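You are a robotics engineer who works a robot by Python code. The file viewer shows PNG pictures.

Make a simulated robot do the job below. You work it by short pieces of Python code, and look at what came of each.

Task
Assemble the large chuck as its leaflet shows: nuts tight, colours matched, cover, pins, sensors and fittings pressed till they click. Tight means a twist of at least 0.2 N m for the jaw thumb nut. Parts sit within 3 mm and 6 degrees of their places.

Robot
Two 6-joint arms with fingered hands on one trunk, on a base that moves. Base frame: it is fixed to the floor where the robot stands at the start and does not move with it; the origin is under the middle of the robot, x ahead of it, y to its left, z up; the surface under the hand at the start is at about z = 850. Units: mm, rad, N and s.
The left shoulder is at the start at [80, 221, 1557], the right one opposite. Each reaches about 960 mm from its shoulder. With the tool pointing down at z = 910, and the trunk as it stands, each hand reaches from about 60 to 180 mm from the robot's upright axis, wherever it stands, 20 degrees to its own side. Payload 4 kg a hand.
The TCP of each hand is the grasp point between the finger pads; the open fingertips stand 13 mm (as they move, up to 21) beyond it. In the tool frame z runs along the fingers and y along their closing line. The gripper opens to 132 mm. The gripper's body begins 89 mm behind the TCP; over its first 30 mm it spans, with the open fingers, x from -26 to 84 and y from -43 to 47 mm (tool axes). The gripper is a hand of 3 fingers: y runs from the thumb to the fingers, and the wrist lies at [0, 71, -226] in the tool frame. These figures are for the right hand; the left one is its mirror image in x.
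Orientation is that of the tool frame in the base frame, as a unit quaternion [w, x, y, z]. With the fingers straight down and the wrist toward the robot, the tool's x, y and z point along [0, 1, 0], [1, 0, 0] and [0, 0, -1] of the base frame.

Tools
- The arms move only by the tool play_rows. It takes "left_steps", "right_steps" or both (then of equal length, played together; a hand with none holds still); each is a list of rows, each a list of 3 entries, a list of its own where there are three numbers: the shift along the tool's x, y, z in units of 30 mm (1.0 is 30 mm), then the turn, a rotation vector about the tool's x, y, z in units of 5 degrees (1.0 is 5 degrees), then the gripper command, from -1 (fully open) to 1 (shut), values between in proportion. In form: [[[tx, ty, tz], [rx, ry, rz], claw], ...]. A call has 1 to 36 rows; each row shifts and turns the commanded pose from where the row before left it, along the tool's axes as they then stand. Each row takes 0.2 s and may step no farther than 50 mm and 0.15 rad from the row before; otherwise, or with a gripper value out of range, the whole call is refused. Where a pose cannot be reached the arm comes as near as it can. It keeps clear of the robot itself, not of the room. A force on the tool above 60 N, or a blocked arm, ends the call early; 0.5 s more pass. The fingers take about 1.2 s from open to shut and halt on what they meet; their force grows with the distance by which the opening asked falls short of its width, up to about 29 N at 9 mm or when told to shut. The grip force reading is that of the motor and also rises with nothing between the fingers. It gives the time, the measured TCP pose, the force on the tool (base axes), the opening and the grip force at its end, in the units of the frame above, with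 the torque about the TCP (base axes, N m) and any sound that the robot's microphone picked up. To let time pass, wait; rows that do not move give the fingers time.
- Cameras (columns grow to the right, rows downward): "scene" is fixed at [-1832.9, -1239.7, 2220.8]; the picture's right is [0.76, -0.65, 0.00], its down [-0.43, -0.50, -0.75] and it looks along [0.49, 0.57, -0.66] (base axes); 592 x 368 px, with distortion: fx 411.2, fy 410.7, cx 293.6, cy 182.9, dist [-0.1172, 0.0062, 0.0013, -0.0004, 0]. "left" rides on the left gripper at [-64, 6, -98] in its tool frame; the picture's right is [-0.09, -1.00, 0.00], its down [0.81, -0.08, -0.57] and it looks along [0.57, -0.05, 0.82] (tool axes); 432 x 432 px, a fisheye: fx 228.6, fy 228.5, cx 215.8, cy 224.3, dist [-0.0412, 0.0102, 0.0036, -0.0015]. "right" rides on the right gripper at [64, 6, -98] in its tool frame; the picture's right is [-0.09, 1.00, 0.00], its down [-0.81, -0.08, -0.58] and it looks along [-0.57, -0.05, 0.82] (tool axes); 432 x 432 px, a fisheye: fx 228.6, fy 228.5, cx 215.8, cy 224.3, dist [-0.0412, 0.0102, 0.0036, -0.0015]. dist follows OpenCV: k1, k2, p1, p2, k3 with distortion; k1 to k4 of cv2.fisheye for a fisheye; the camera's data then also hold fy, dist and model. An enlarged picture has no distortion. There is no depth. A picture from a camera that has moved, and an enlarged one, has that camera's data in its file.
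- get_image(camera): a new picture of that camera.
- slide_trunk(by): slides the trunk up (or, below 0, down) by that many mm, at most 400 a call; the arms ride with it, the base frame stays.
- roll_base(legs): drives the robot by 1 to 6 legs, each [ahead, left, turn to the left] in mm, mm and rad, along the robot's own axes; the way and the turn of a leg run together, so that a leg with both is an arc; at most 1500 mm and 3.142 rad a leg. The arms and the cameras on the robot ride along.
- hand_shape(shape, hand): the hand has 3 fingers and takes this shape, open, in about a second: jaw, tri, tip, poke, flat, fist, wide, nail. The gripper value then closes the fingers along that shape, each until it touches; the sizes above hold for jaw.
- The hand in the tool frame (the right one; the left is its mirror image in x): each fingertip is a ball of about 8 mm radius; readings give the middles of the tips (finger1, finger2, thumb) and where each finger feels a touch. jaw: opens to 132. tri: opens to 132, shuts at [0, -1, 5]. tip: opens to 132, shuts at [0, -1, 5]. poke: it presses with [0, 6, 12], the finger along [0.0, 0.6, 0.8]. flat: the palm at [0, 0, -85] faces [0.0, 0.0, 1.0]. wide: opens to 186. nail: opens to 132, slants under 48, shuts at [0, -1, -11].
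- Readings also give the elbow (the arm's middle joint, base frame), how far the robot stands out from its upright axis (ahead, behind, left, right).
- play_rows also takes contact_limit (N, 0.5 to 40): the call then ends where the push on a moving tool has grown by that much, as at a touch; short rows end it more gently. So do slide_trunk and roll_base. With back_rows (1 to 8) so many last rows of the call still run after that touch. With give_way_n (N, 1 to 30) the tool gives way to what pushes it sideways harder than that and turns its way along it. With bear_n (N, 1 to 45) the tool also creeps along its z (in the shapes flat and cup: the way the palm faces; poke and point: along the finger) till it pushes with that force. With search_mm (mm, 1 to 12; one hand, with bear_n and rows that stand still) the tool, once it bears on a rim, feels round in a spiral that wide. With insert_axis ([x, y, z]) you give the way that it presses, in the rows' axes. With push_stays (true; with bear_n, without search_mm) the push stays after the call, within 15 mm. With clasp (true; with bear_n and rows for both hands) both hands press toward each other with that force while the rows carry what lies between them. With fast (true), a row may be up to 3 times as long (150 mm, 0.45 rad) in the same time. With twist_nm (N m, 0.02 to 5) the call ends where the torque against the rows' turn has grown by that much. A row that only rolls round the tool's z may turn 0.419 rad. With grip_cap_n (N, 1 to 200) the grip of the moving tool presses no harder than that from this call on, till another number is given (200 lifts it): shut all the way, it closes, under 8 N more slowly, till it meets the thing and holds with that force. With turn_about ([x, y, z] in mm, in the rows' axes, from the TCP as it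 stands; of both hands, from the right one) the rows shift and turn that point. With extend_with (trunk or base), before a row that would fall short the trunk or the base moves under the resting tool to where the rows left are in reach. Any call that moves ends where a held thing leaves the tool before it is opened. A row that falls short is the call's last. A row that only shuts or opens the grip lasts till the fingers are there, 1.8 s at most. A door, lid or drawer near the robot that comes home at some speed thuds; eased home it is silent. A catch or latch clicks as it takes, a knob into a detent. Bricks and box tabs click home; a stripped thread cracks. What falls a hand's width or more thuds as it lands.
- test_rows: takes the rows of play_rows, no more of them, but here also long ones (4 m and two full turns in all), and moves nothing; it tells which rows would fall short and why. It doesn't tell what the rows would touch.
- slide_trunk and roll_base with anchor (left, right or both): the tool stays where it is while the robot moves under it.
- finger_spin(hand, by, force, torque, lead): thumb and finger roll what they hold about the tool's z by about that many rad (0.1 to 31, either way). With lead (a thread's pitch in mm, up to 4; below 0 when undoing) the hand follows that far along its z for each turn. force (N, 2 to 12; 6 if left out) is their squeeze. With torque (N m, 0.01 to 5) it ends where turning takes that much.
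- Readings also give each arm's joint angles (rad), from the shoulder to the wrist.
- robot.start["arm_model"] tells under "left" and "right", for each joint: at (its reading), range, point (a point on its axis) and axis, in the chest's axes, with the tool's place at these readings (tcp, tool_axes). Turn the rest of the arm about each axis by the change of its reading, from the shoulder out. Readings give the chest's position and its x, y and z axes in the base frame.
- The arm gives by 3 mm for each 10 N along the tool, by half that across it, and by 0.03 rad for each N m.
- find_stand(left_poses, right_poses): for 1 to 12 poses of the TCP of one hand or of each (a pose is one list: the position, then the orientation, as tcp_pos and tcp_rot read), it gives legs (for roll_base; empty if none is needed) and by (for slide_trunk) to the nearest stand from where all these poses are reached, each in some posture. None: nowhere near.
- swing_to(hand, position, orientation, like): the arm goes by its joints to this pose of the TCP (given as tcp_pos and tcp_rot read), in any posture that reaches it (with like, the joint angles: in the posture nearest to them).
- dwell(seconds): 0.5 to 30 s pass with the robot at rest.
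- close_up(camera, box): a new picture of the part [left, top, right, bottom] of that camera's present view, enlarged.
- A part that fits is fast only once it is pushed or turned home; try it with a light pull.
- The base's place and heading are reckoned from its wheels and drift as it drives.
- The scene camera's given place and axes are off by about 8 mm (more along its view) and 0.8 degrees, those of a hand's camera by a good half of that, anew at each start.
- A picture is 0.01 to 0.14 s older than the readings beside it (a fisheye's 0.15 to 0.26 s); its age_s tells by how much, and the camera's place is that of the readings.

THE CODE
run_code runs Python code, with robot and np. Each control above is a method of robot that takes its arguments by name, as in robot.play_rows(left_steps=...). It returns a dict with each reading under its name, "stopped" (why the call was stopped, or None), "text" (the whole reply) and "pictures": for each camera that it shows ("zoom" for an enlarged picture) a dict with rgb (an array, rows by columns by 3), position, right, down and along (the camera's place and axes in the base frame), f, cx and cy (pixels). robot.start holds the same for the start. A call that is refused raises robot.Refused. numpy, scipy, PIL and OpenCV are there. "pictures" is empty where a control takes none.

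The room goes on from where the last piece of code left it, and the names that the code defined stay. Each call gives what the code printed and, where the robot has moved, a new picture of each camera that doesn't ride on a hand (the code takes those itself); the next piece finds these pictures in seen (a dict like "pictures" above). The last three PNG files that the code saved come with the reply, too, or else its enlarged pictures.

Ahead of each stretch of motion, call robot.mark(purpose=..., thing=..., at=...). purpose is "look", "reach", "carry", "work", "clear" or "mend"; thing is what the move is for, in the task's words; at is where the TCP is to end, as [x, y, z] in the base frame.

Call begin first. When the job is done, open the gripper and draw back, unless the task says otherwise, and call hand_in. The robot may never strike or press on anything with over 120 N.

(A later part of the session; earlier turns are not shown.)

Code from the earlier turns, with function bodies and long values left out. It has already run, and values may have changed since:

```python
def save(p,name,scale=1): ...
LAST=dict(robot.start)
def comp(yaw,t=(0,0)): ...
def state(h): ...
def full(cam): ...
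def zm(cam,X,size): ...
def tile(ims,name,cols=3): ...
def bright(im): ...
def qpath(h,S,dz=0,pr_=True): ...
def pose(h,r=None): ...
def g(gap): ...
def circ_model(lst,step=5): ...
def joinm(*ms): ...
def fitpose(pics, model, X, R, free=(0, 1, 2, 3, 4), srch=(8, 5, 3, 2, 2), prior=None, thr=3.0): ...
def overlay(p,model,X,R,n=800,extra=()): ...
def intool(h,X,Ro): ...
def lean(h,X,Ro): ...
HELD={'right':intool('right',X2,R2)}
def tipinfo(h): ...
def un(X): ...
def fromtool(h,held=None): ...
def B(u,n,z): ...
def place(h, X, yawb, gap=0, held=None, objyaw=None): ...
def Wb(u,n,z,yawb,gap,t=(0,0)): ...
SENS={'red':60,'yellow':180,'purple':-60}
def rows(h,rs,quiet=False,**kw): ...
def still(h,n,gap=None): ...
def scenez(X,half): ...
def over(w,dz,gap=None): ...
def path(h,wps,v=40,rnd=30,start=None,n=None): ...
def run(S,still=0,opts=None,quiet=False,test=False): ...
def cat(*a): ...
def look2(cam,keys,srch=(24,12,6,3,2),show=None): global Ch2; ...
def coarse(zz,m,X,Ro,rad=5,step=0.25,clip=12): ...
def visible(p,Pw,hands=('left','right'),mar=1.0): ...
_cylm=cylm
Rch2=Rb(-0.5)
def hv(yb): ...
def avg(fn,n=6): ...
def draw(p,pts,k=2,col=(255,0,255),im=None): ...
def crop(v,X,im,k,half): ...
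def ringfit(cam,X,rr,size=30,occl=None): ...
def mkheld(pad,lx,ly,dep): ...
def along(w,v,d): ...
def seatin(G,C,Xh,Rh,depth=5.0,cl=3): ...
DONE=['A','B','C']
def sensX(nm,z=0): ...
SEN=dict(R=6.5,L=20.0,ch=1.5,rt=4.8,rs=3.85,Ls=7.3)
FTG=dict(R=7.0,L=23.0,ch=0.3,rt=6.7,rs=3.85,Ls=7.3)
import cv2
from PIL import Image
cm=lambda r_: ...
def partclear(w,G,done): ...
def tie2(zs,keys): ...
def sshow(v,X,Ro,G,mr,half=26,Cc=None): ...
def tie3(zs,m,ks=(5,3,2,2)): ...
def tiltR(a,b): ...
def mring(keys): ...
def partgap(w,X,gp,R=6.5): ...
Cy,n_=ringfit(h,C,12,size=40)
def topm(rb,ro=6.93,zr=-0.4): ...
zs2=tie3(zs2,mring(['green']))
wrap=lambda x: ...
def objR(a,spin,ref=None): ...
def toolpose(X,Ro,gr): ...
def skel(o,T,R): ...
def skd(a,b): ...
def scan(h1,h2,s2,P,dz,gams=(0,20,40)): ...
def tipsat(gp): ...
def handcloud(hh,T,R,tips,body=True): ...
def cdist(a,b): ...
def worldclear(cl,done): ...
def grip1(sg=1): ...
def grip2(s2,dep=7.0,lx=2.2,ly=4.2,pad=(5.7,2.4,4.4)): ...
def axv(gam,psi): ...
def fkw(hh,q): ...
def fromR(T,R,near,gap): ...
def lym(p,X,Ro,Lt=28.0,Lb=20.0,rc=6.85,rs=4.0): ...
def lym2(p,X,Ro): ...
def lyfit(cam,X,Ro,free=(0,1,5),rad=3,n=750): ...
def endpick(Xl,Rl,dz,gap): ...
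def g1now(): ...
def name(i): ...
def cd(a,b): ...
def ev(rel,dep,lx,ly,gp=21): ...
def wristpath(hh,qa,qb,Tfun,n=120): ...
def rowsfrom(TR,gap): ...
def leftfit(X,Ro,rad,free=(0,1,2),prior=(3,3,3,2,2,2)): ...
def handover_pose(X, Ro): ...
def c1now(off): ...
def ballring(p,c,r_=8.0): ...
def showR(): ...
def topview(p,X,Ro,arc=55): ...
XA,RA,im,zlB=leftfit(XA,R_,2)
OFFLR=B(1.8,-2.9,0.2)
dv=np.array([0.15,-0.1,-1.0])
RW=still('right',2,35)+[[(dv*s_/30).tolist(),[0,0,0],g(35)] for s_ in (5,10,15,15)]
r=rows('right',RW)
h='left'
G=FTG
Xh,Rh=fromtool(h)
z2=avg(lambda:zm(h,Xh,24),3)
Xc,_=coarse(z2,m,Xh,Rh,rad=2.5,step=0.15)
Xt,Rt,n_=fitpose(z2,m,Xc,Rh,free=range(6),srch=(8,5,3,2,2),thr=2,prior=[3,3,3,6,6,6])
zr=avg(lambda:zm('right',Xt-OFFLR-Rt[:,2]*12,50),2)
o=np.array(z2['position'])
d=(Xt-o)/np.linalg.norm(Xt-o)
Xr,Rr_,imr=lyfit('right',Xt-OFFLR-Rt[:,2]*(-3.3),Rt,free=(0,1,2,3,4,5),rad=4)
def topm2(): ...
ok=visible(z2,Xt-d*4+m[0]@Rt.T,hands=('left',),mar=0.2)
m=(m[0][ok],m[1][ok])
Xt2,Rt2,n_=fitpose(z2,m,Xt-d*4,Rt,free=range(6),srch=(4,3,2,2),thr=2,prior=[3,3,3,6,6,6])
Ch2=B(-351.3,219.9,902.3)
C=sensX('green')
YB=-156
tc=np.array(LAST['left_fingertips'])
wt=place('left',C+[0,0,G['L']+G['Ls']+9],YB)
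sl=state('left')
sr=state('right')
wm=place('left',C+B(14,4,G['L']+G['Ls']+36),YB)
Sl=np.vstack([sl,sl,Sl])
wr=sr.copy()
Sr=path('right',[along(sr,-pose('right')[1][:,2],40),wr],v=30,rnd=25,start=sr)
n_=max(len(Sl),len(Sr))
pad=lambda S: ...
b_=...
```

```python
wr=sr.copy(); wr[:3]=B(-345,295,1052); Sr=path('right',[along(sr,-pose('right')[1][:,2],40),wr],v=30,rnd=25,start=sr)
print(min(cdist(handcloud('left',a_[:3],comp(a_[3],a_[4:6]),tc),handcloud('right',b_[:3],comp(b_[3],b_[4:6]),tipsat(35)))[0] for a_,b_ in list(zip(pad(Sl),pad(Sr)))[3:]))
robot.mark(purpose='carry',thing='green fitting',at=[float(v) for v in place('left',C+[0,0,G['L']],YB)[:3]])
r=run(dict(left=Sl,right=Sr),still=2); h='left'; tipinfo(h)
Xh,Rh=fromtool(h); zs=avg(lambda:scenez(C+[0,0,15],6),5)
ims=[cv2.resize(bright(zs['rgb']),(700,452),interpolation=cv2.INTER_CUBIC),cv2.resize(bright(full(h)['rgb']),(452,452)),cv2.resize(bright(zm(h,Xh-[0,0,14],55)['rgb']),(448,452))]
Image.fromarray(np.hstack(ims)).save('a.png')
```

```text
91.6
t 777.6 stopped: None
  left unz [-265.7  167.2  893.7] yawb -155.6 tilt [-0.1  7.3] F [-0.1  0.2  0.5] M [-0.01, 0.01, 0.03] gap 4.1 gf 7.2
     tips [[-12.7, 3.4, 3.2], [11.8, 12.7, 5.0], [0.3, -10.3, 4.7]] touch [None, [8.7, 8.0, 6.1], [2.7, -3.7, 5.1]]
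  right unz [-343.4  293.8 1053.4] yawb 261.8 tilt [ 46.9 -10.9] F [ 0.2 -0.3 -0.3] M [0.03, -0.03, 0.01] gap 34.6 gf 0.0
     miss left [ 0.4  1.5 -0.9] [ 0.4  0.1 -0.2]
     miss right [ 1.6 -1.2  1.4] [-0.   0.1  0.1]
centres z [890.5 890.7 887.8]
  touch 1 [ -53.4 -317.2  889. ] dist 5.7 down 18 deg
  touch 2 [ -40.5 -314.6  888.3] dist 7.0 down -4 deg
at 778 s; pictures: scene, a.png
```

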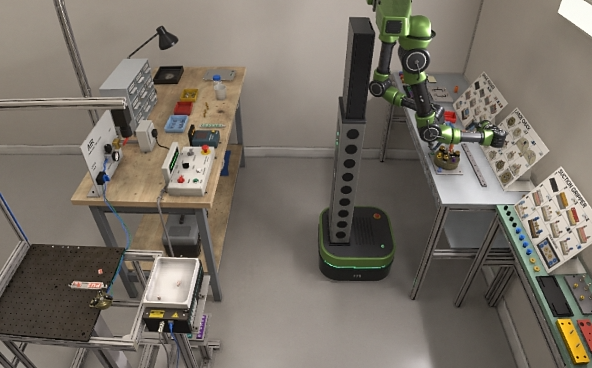

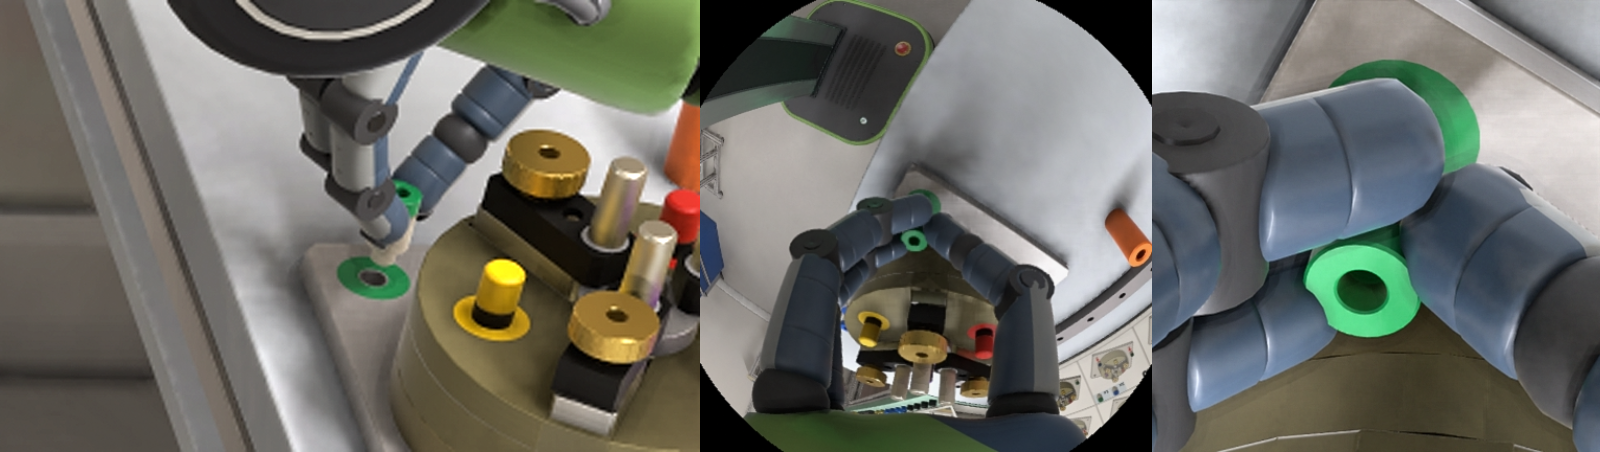

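```python
def remG():
    global C,Xh,Rh,Xt,Rt,z2,zs2,Cy
    look2(h,['green','red','yellow'],srch=(24,12,6,3,2),show='b.png'); C=sensX('green'); Xh,Rh=fromtool(h)
    z2=avg(lambda:zm(h,Xh,24),3); m=topm2(); ok=visible(z2,Xh+m[0]@Rh.T,hands=(h,),mar=0.6); m=(m[0][ok],m[1][ok]); Xc,_=coarse(z2,m,Xh,Rh,rad=2,step=0.15)
    Xt,Rt,n_=fitpose(z2,m,Xc,Rh,srch=(8,5,3,2,2),thr=2); print('held',un(Xt),np.degrees(un(Rt[:,2])[:2]),n_); lean(h,Xt,Rt)
    print('tip off',un(Xt-Rt[:,2]*(G['L']+G['Ls'])-C),'top off',un(Xt-C-[0,0,G['L']]))
    zs=avg(lambda:scenez(C+[0,0,15],6),6); zs2,_=tie2(zs,['green','yellow']); zs2=tie3(zs2,mring(['green','yellow'])); zs2=tie3(zs2,mring(['green']),ks=(2,2))
    tile([cv2.resize(i_,(530,530)) for i_ in sshow(zs2,Xt,Rt,G,mring(['green']),half=24,Cc=C+[0,0,15])]+[overlay(z2,m,Xt,Rt,530)],'a.png',3)
remG()
```

```text
chuck [-350.7  220.6  901.3] (43, 405)
held [-273.5  166.5  892.3] [ 1.2 -0.6] (49, 115)
in tool [6.8, 3.61, 2.14] axis lean deg (x,y) [0.7 7. ]
tip off [-2.2  1.5  6.8] top off [-1.6  1.2 14.3]
tie n 48 rms 0.2
tie n 8 rms 0.28
at 778 s; pictures: b.png, a.png
```

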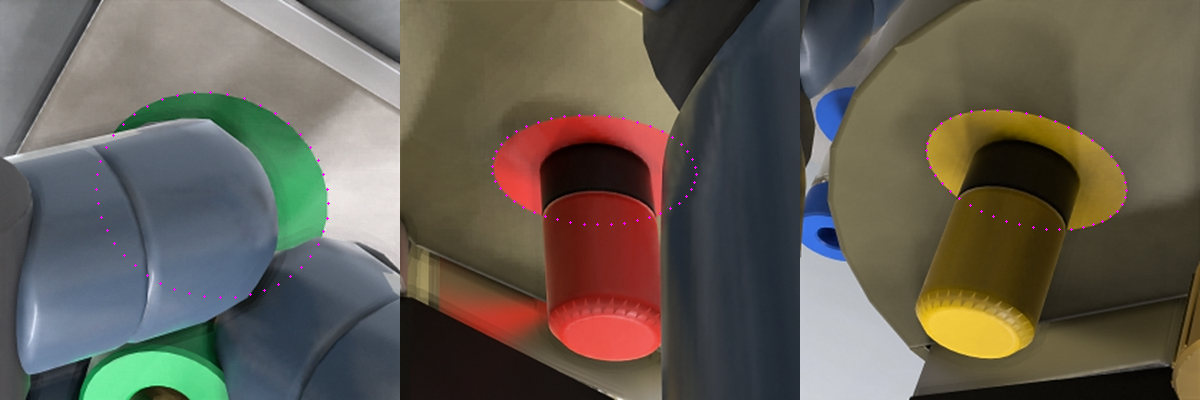

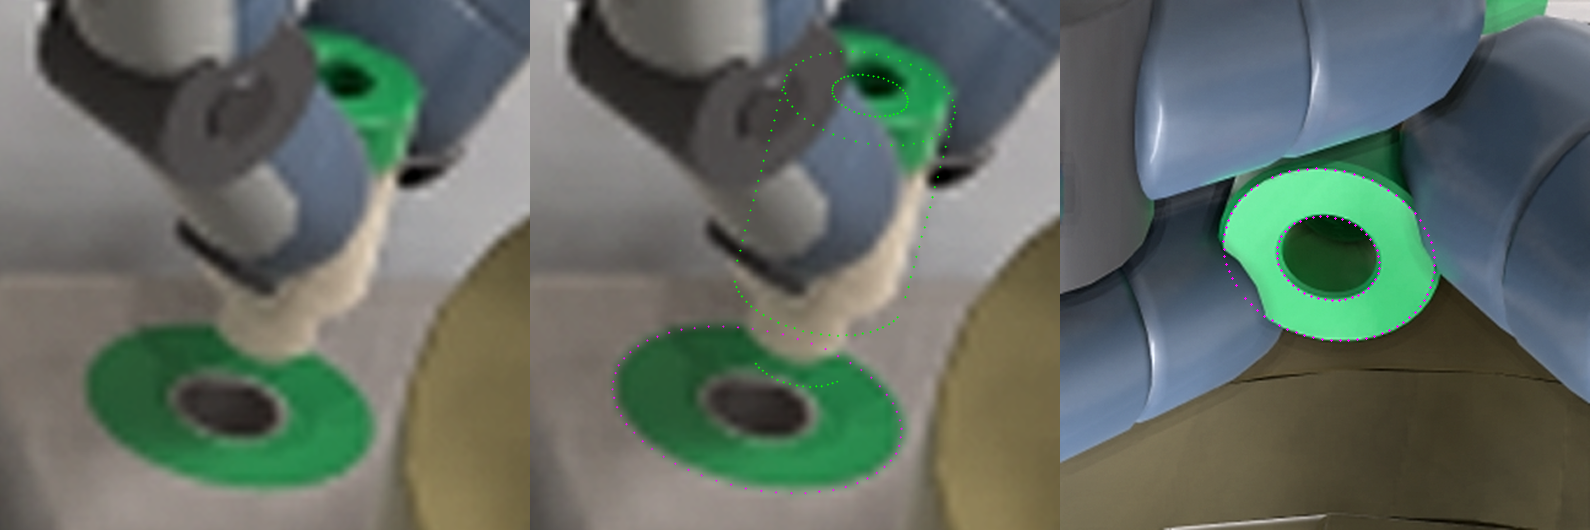

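```python
Rh=tiltR(0.9,-0.5); Xh=C+B(-1.2,1.65,8.2)+Rh[:,2]*(G['L']+G['Ls']); HELD[h]=lean(h,Xh,Rh)
w=place(h,C+[0,0,G['L']+G['Ls']+2.0],YB); s0=state(h); s0[6]=0; print(un(w[:3]-s0[:3]),w[3:]-s0[3:])
r=run({h:np.array([s0,over(w,2),w])},still=2,opts=dict(contact_limit=3))
remG(); Xh,Rh=fromtool(h); print('by grip model: tip off',un(Xh-Rh[:,2]*(G['L']+G['Ls'])-C))
```

```text
in tool [6.17, 3.3, 0.69] axis lean deg (x,y) [1.  7.1]
[ 0.8 -1.4 -6.1] [-0.4  1.1 -0.2  0. ]
t 778.7 stopped: None
  left unz [-264.4  165.1  887.2] yawb -156.2 tilt [0.8 7.4] F [ 0.  -0.   0.2] M [0.03, 0.0, -0.02] gap 4.1 gf 6.3
     tips [[-12.7, 3.4, 3.2], [11.8, 12.7, 5.0], [0.3, -10.3, 4.7]] touch [None, [8.8, 8.1, 5.8], [3.0, -4.3, 4.0]]
     miss left [ 0.5 -0.7 -0.4] [-0.2 -0.2  0.4]
chuck [-350.   220.1  901.4] (47, 405)
held [-271.9  164.3  886.1] [ 0.3 -0. ] (51, 109)
in tool [6.48, 3.59, 1.73] axis lean deg (x,y) [1.  7.3]
tip off [-0.8 -0.5  0.5] top off [-0.6 -0.5  8. ]
tie n 50 rms 0.19
tie n 11 rms 0.45
by grip model: tip off [-0.3 -0.3  1.5]
at 779 s; pictures: scene, b.png, a.png
```

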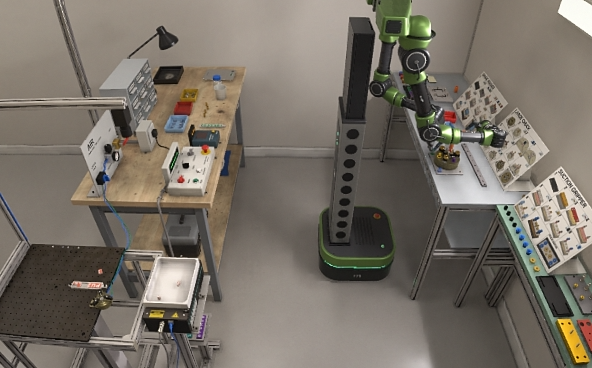

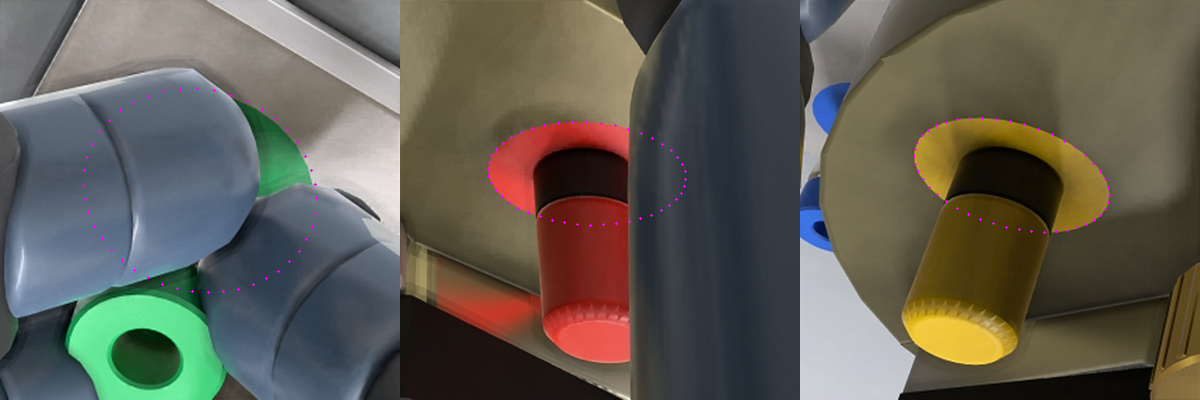

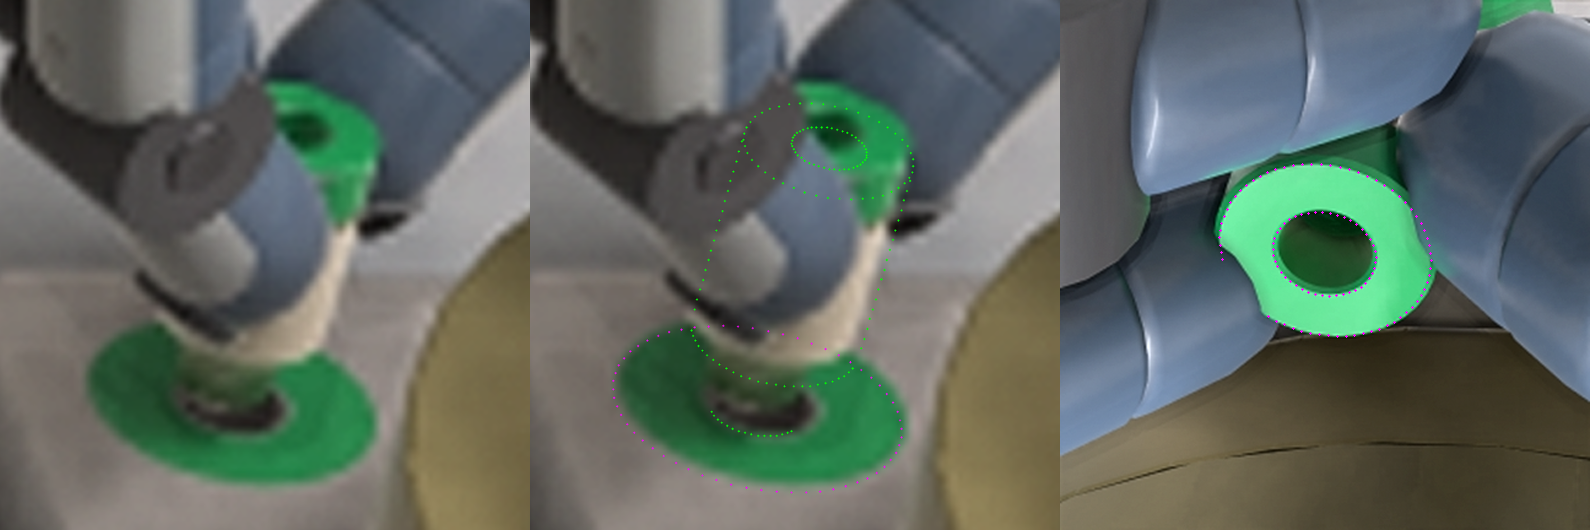

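```python
Rh=tiltR(0.2,-0.1); Xh=C+B(-0.1,-0.6,1.7)+Rh[:,2]*(G['L']+G['Ls']); HELD[h]=lean(h,Xh,Rh)
robot.mark(purpose='work',thing='green fitting',at=[float(v) for v in pose(h)[0]-[0,0,9]])
r=seatin(G,C,Xh,Rh,depth=4.6); tipinfo(h)
remG(); Xh,Rh=fromtool(h); print('by grip model: top off',un(Xh-C-[0,0,G['L']]))
```

```text
in tool [5.88, 3.6, 0.55] axis lean deg (x,y) [1.  7.4]
t 780.2 stopped: None
  left unz [-266.3  166.6  882.8] yawb -156.2 tilt [0.9 7.3] F [0.  0.1 0.1] M [0.03, -0.01, 0.01] gap 4.1 gf 6.8
     tips [[-12.7, 3.4, 3.2], [11.8, 12.7, 5.0], [0.3, -10.3, 4.7]] touch [None, [9.7, 8.5, 5.7], [2.8, -4.4, 4.1]]
     miss left [-2.1  0.9  1.9] [-0.   0.1 -0.1]
None down 4.4 of 1.7 to the mouth
centres z [879.8 879.7 876.8]
  touch 1 [ -55.1 -318.   878.4] dist 4.7 down 16 deg
  touch 2 [ -40.7 -314.9  878.2] dist 6.4 down -13 deg
chuck [-351.5  220.9  901.9] (48, 405)
held [-274.   165.8  881.5] [ 0.2 -0.4] (47, 105)
in tool [6.63, 3.59, 1.91] axis lean deg (x,y) [0.8 7.5]
tip off [-1.4  0.4 -4.6] top off [-1.3  0.3  2.9]
tie n 51 rms 0.23
tie n 8 rms 0.32
by grip model: top off [-0.5  0.1  4.3]
at 780 s; pictures: scene, b.png, a.png
```

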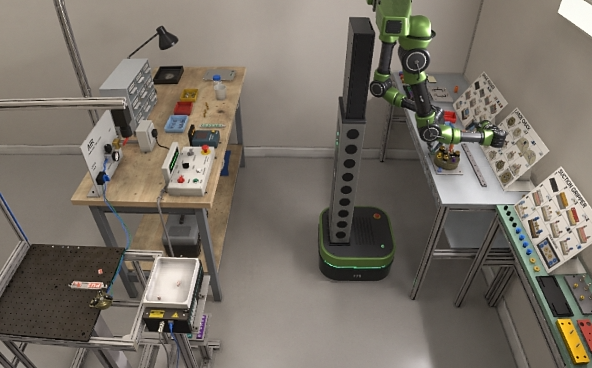

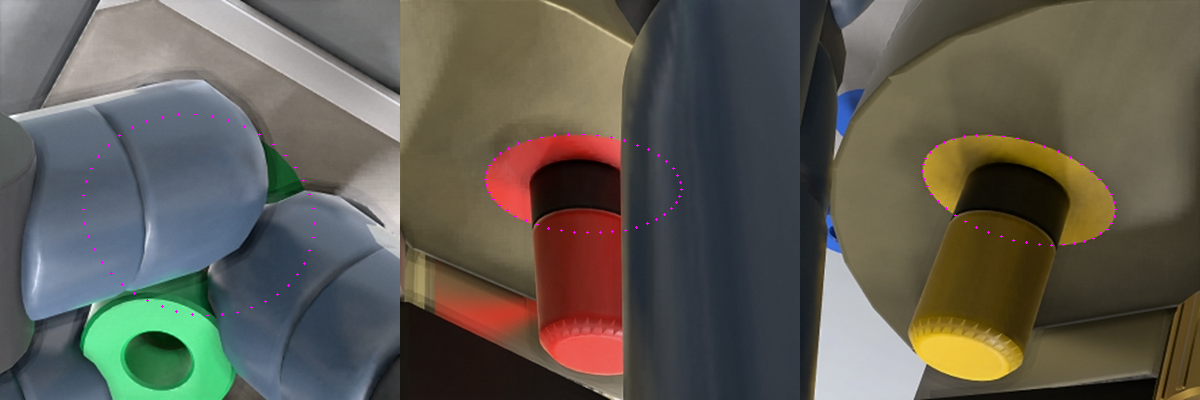

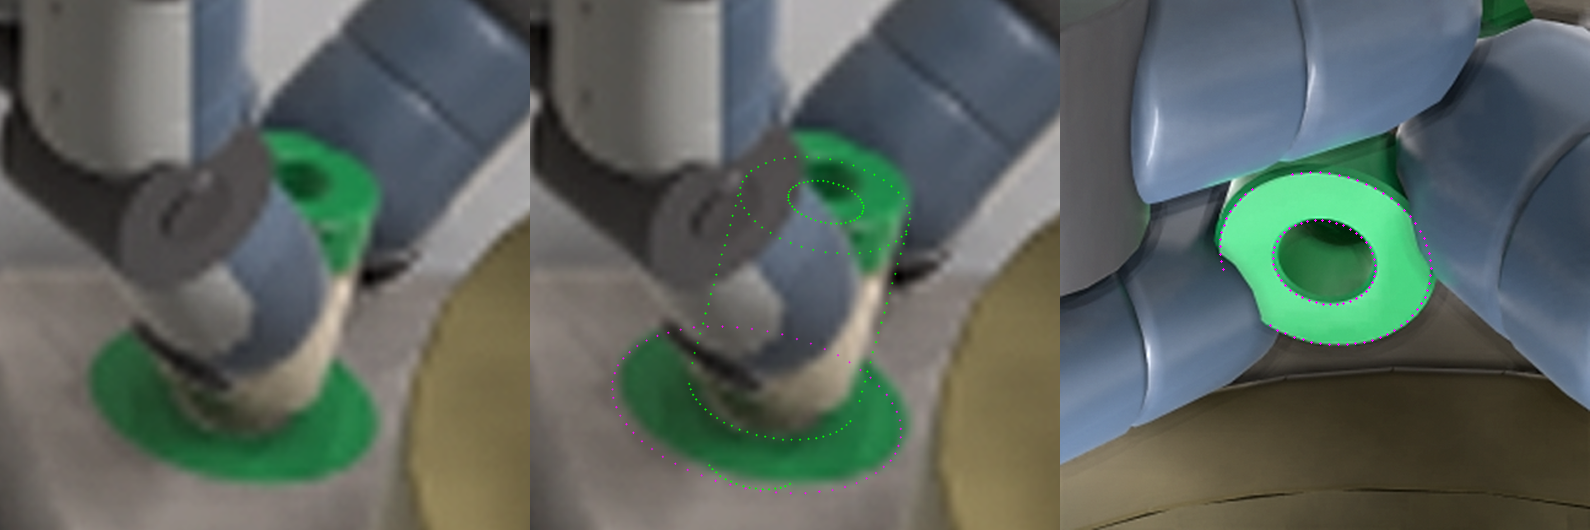

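```python
s0=state(h); s0[6]=0; w=s0.copy(); w[:3]+=B(0.3,0,0)
S=np.array([s0]+[over(w,-d_) for d_ in (1.2,1.8,2.4,3.8,5.4,7.0,8.6,10.2)])
r=run({h:S},still=2,opts=dict(contact_limit=15,grip_cap_n=24)); print('heard',r.get('heard'),'down %.1f'%(s0[2]-state(h)[2])); tipinfo(h)
HELD[h]=intool(h,C+[0,0,G['L']],np.eye(3)); remG()
```

```text
t 782.5 stopped: None
  > heard: snap
  left unz [-264.7  168.2  876.6] yawb -156.3 tilt [0.6 7.5] F [ 0.4  0.7 11.4] M [-0.04, 0.08, -0.02] gap 3.0 gf 23.8
     tips [[-12.3, -2.1, 0.8], [11.8, 12.7, 5.0], [0.3, -8.0, 2.9]] touch [None, [8.9, 9.3, 5.9], [1.3, -3.3, 3.4]]
     miss left [1.3 1.6 4. ] [-0.1 -0.4  0.1]
heard snap down 6.2
centres z [875.2 873.5 872.7]
  touch 1 [ -53.4 -316.8  872.1] dist 4.6 down 18 deg
  touch 2 [ -38.9 -313.   872.8] dist 4.8 down -2 deg
chuck [-350.   220.8  901. ] (57, 405)
held [-271.8  165.5  878. ] [ 0.  -1.5] (39, 81)
in tool [5.45, 5.44, -0.65] axis lean deg (x,y) [0.9 8.6]
tip off [-0.6  0.8 -7.1] top off [-0.5  0.1  0.4]
tie n 54 rms 0.21
tie n 7 rms 0.22
at 783 s; pictures: scene, b.png, a.png
```

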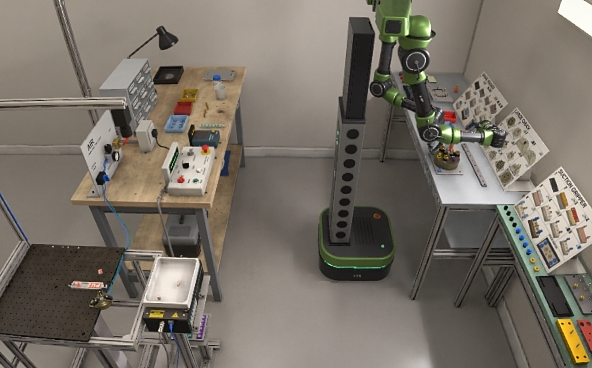

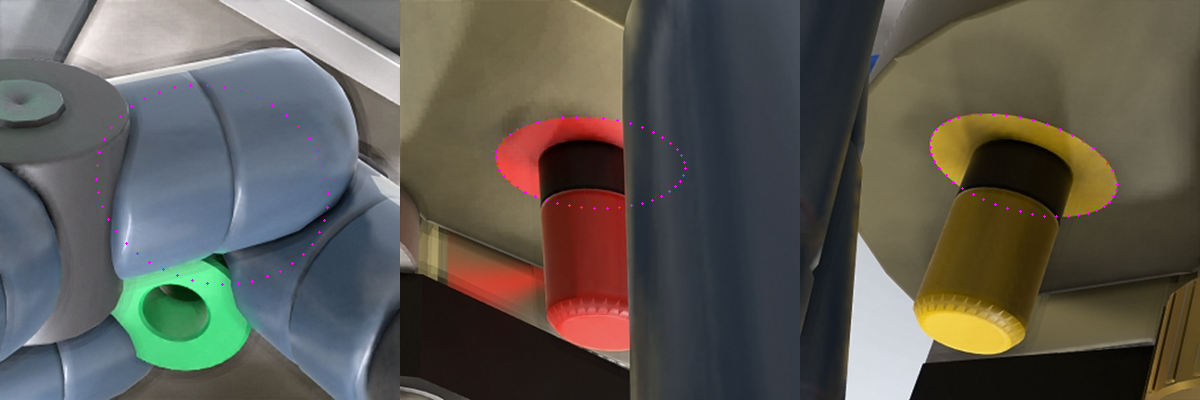

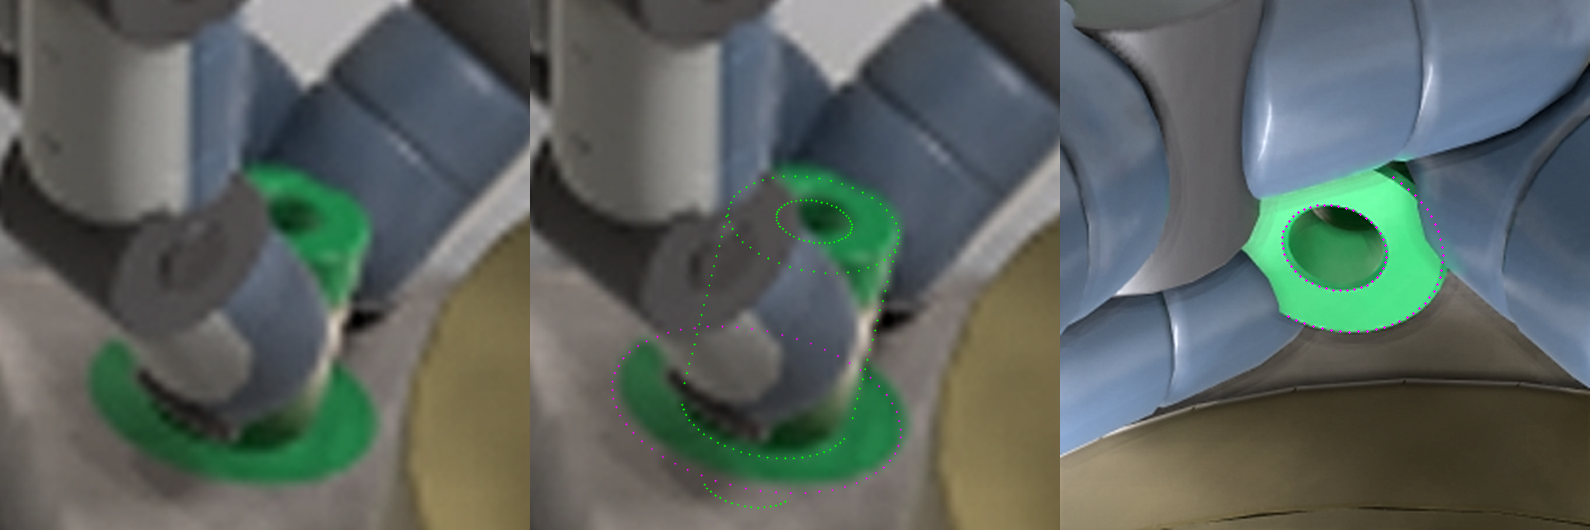

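```python
DONE.append('green'); s0=state('left'); s0[6]=0; ty=hv(-156.3); MISS=B(0.2,0.2,3.8)
R0=np.array([over(along(s0,ty,1.2),dz,21) for dz in (1,3.5,9,18)]); print([partgap(w_,Xt,21,7).tolist() for w_ in R0[:2]])
wa=R0[-1].copy(); wa[2]=935; wa[:3]+=B(12,0,0); wa[6]=21; wb=Wb(-185,195,1020,-160,60)
Sl=cat(np.vstack([s0,R0]),path('left',[wa,wb],v=30,rnd=20,start=R0[-1]))
sr=state('right'); sr[6]=35; wr=sr.copy(); wr[:3]=B(-400,310,1095); wr[6]=60; Sr=path('right',[wr],n=len(Sl)-3,start=sr)
n_=len(Sl)
print(min(worldclear(handcloud('left',a_[:3],comp(a_[3],a_[4:6]),tipsat(a_[6])),[d_ for d_ in DONE if d_!='green']) for a_ in Sl[4:]),min(cdist(handcloud('left',a_[:3],comp(a_[3],a_[4:6]),tipsat(a_[6])),handcloud('right',b_[:3],comp(b_[3],b_[4:6]),tipsat(b_[6])))[0] for a_,b_ in zip(Sl,pad(Sr))),qpath('right',Sr,pr_=False)[:,-1].min(),qpath('left',Sl,pr_=False)[:,-1].min())
Sl[1:,:3]+=MISS
robot.mark(purpose='clear',thing='large chuck',at=[float(v) for v in wb[:3]])
r=run(dict(left=Sl,right=Sr),still=1); print(r.get('heard'))
zs=avg(lambda:scenez(Ch2+[0,0,-5],16),4); save(zs,'b.png',2.6)
zl=zm('left',Ch2+[0,0,-10],230); tile([cv2.resize(bright(zl['rgb']),(790,790),interpolation=cv2.INTER_CUBIC),cv2.resize(bright(full('right')['rgb']),(790,790),interpolation=cv2.INTER_CUBIC)],'a.png',2)
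```

```text
[[1.5, 8.0, 7.9], [1.5, 8.0, 7.9]]
(17.4, 'body') 89.5 0.1803675483370799 0.4474342448048465
t 785.2 stopped: None
  left unz [-187.2  194.3 1021.5] yawb -160.1 tilt [ 0.2 -0.1] F [ 0.2 -0.3  0.4] M [0.0, -0.01, -0.01] gap 59.0 gf 0.2
  right unz [-400.7  310.3 1095.6] yawb 261.8 tilt [ 46.9 -11. ] F [-0.2 -0.4 -0.3] M [-0.02, 0.02, 0.01] gap 59.3 gf 0.0
     miss left [-2.4 -0.9 -2.3] [-0.1  0.2 -0.1]
     miss right [-0.7  0.3  0.6] [ 0. -0. -0.]
None
at 785 s; pictures: scene, b.png, a.png
```

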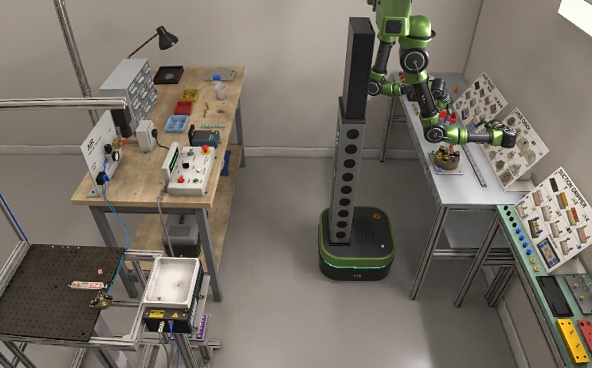

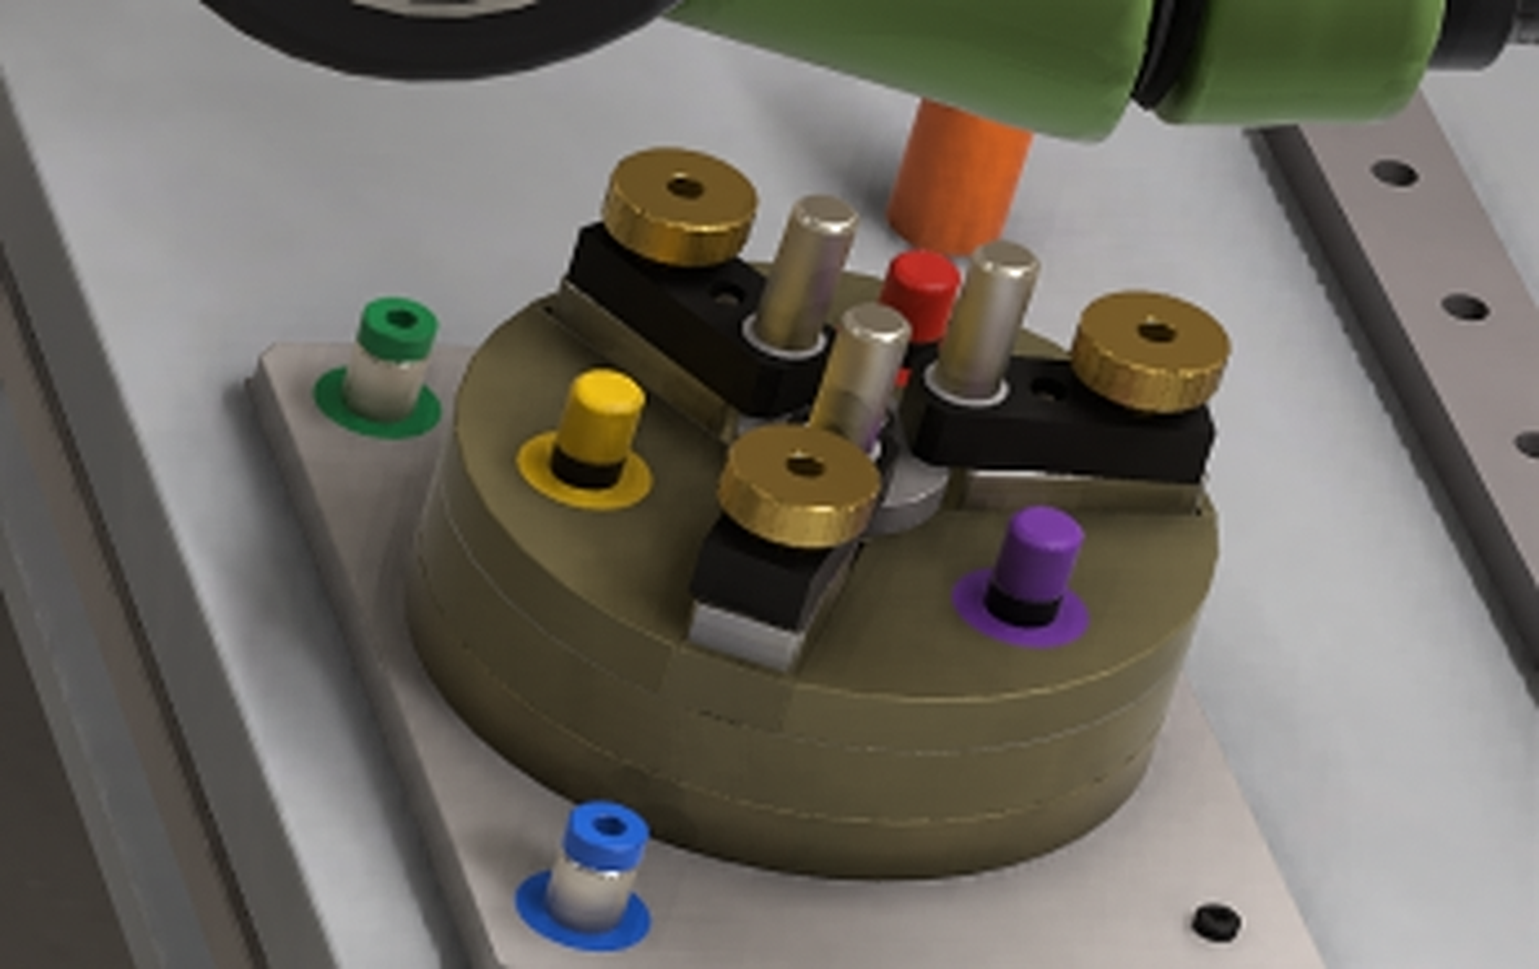

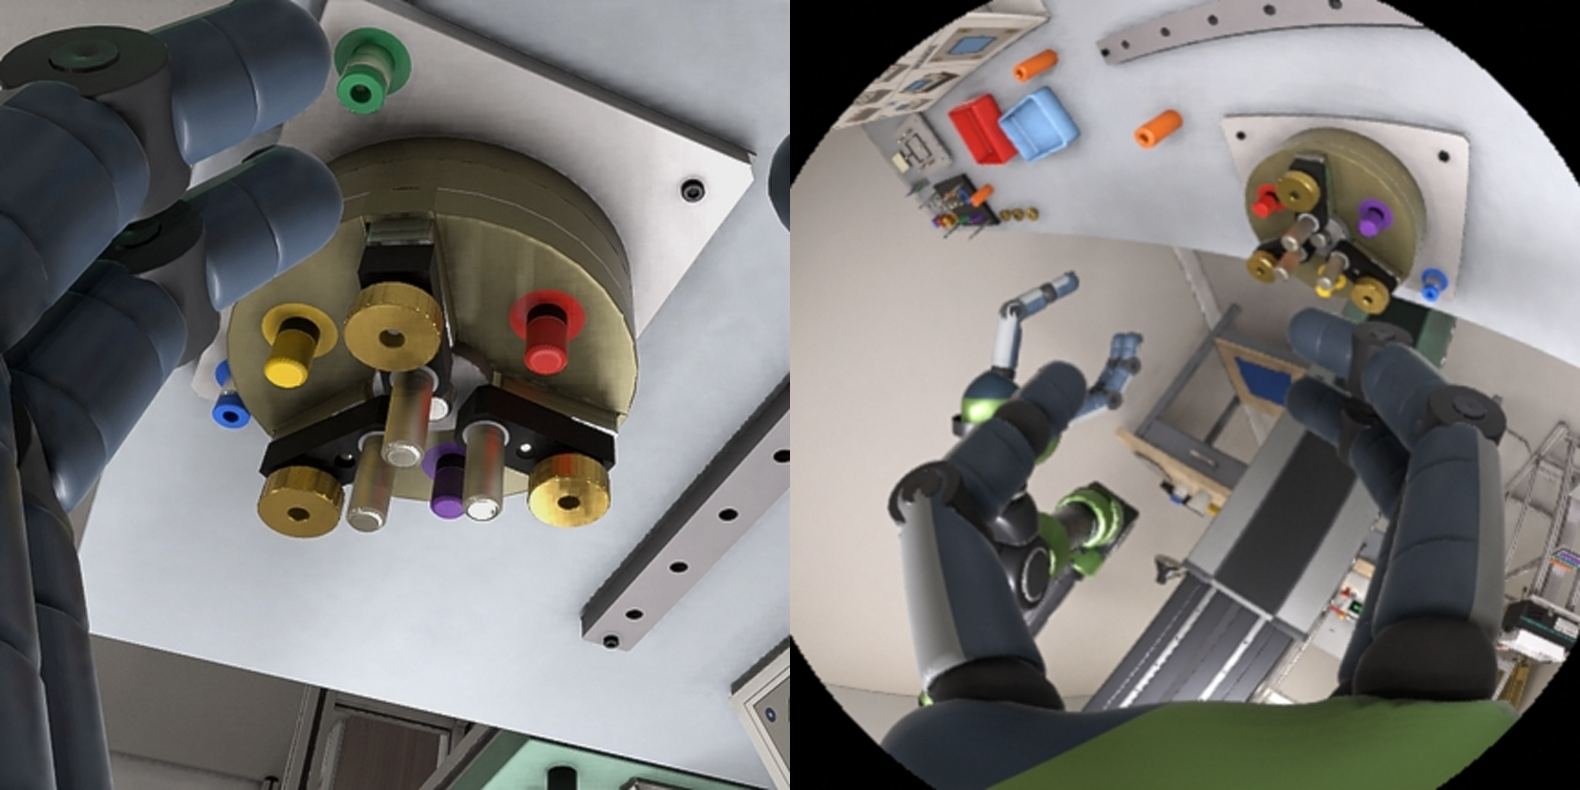

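```python
ims=[]
for k_ in ('yellow','purple','blue','green'):
    G_=SEN if k_ in SENS else FTG; Cc=sensX(k_); zs=avg(lambda:scenez(Cc+[0,0,10],6),5); z_,_=tie2(zs,['yellow','purple']); z_=tie3(z_,mring(['yellow','purple']))
    mk_=mring([k_]); c=np.array(z_['position'])-Cc; keep=((Ch2+mk_[0]@Rch2.T-Cc)@c)>-0.3*12*np.linalg.norm(c[:2]); z_=tie3(z_,(mk_[0][keep],mk_[1][keep]),ks=(5,3,2))
    vb=dict(z_); vb['rgb']=bright(z_['rgb']); im=draw(vb,Ch2+mk_[0]@Rch2.T,6); X=Cc+[0,0,G_['L']]; im=draw(vb,X+_cylm(vb,X,np.eye(3),G_,('rim','side','bot'))[0],6,(0,255,0),im); ims.append(cv2.resize(crop(vb,Cc+[0,0,9],im,6,20),(318,318)))
look2('left',['red','yellow','green'],srch=(24,12,6,3,2)); X=sensX('red',SEN['L']); zl=zm('left',X-[0,0,10],44); ims.append(overlay(zl,_cylm(zl,X,np.eye(3),SEN,('rim','side','bot')),X,np.eye(3),318,extra=[sensX('red')+cm(12)[0]]))
tile(ims,'a.png',5)
zl=scenez(B(-420,560,960),50); save(zl,'b.png',2.4)
```

```text
tie n 67 rms 0.31
tie n 32 rms 0.16
tie n 70 rms 0.26
tie n 31 rms 0.09
tie n 61 rms 0.23
tie n 32 rms 0.14
tie n 14 rms 0.41
tie n 5 rms 0.81
chuck [-351.   221.9  903.5] (66, 405)
at 785 s; pictures: a.png, b.png
```

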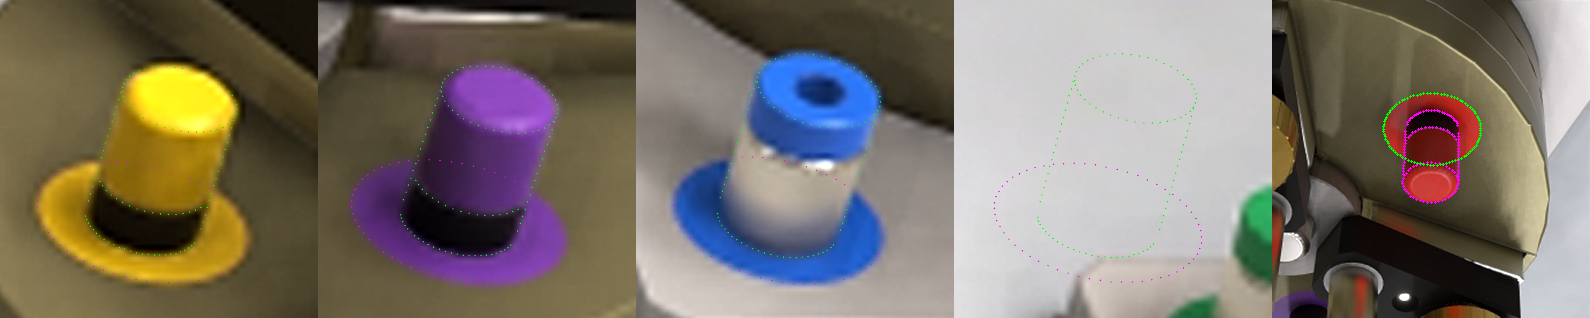

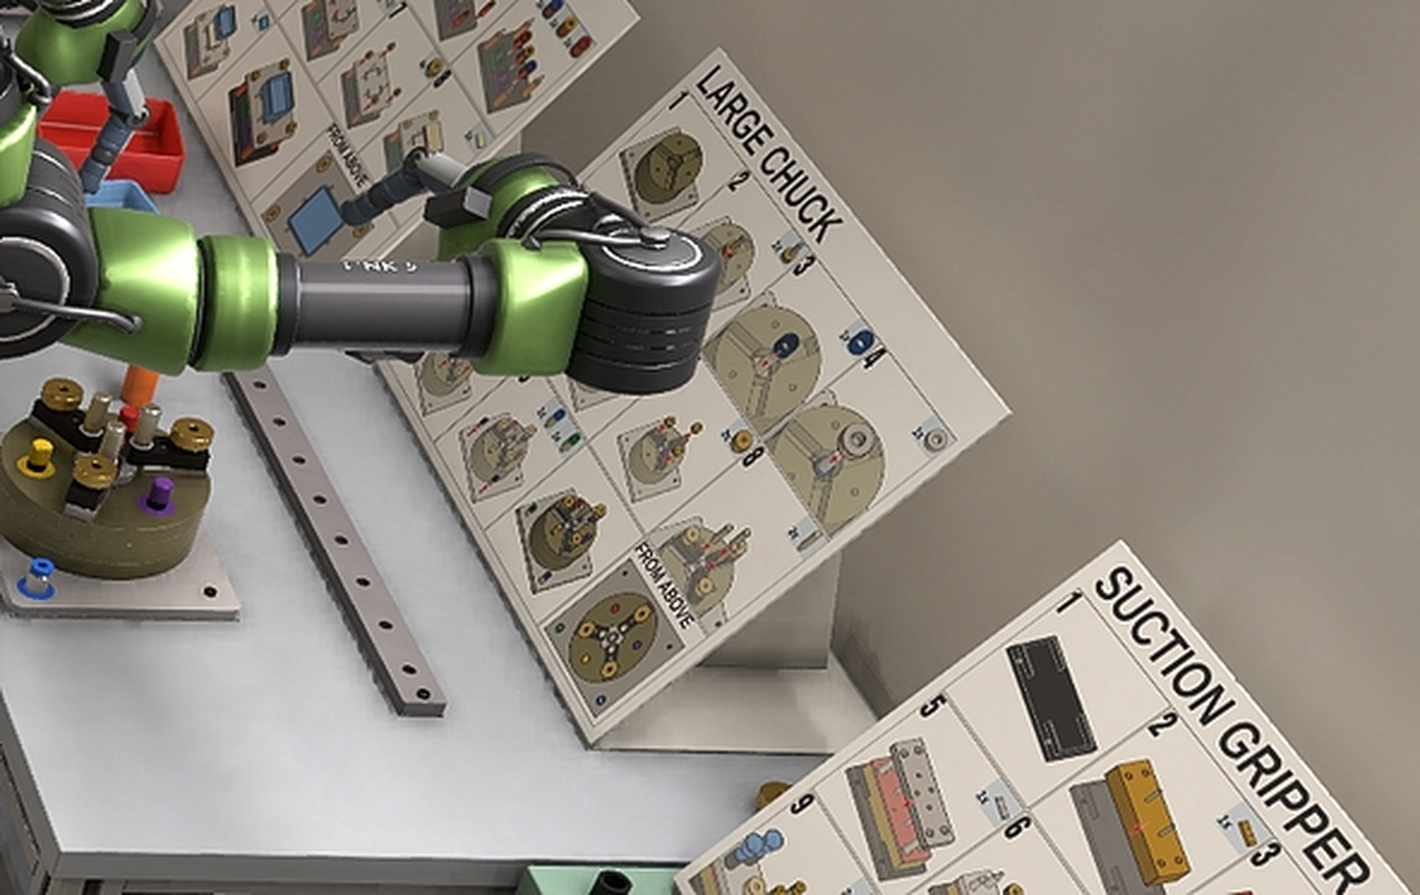

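```python
Cc=sensX('green'); Cg,n_=ringfit('left',Cc,12,size=44); X=Cg+[0,0,FTG['L']]; zl=avg(lambda:zm('left',X-[0,0,10],44),3)
a=overlay(zl,_cylm(zl,X,np.eye(3),FTG,('rim','side','bot')),X,np.eye(3),750,extra=[Cg+cm(12)[0]])
zs=avg(lambda:scenez(Cc+[0,0,10],6),5); z_=dict(zs); z_['position']=zs2['position']; z_['t']=-1; mk_=mring(['green']); c=np.array(z_['position'])-Cc; keep=((Ch2+mk_[0]@Rch2.T-Cc)@c)>-0.3*12*np.linalg.norm(c[:2]); z_=tie3(z_,(mk_[0][keep],mk_[1][keep]),ks=(9,6,4,3,2))
vb=dict(z_); vb['rgb']=bright(z_['rgb']); im=draw(vb,Ch2+mk_[0]@Rch2.T,6); X=Cc+[0,0,FTG['L']]; im=draw(vb,X+_cylm(vb,X,np.eye(3),FTG,('rim','side','bot'))[0],6,(0,255,0),im)
tile([a,crop(vb,Cc+[0,0,9],im,6,20)],'a.png',2)
```

```text
tie n 26 rms 0.17
at 785 s; pictures: a.png
```

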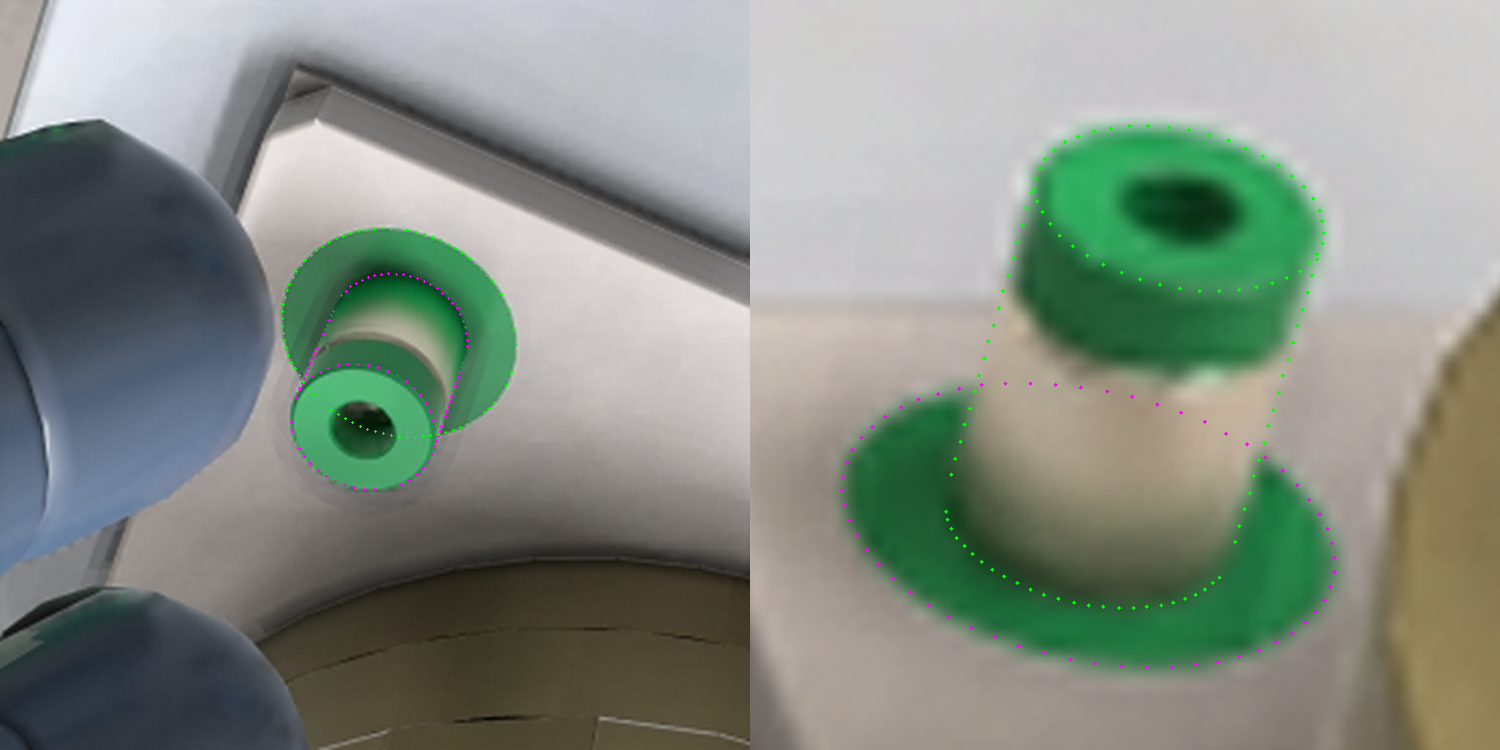

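Request:
hand_in()

```text
Handed in.
```

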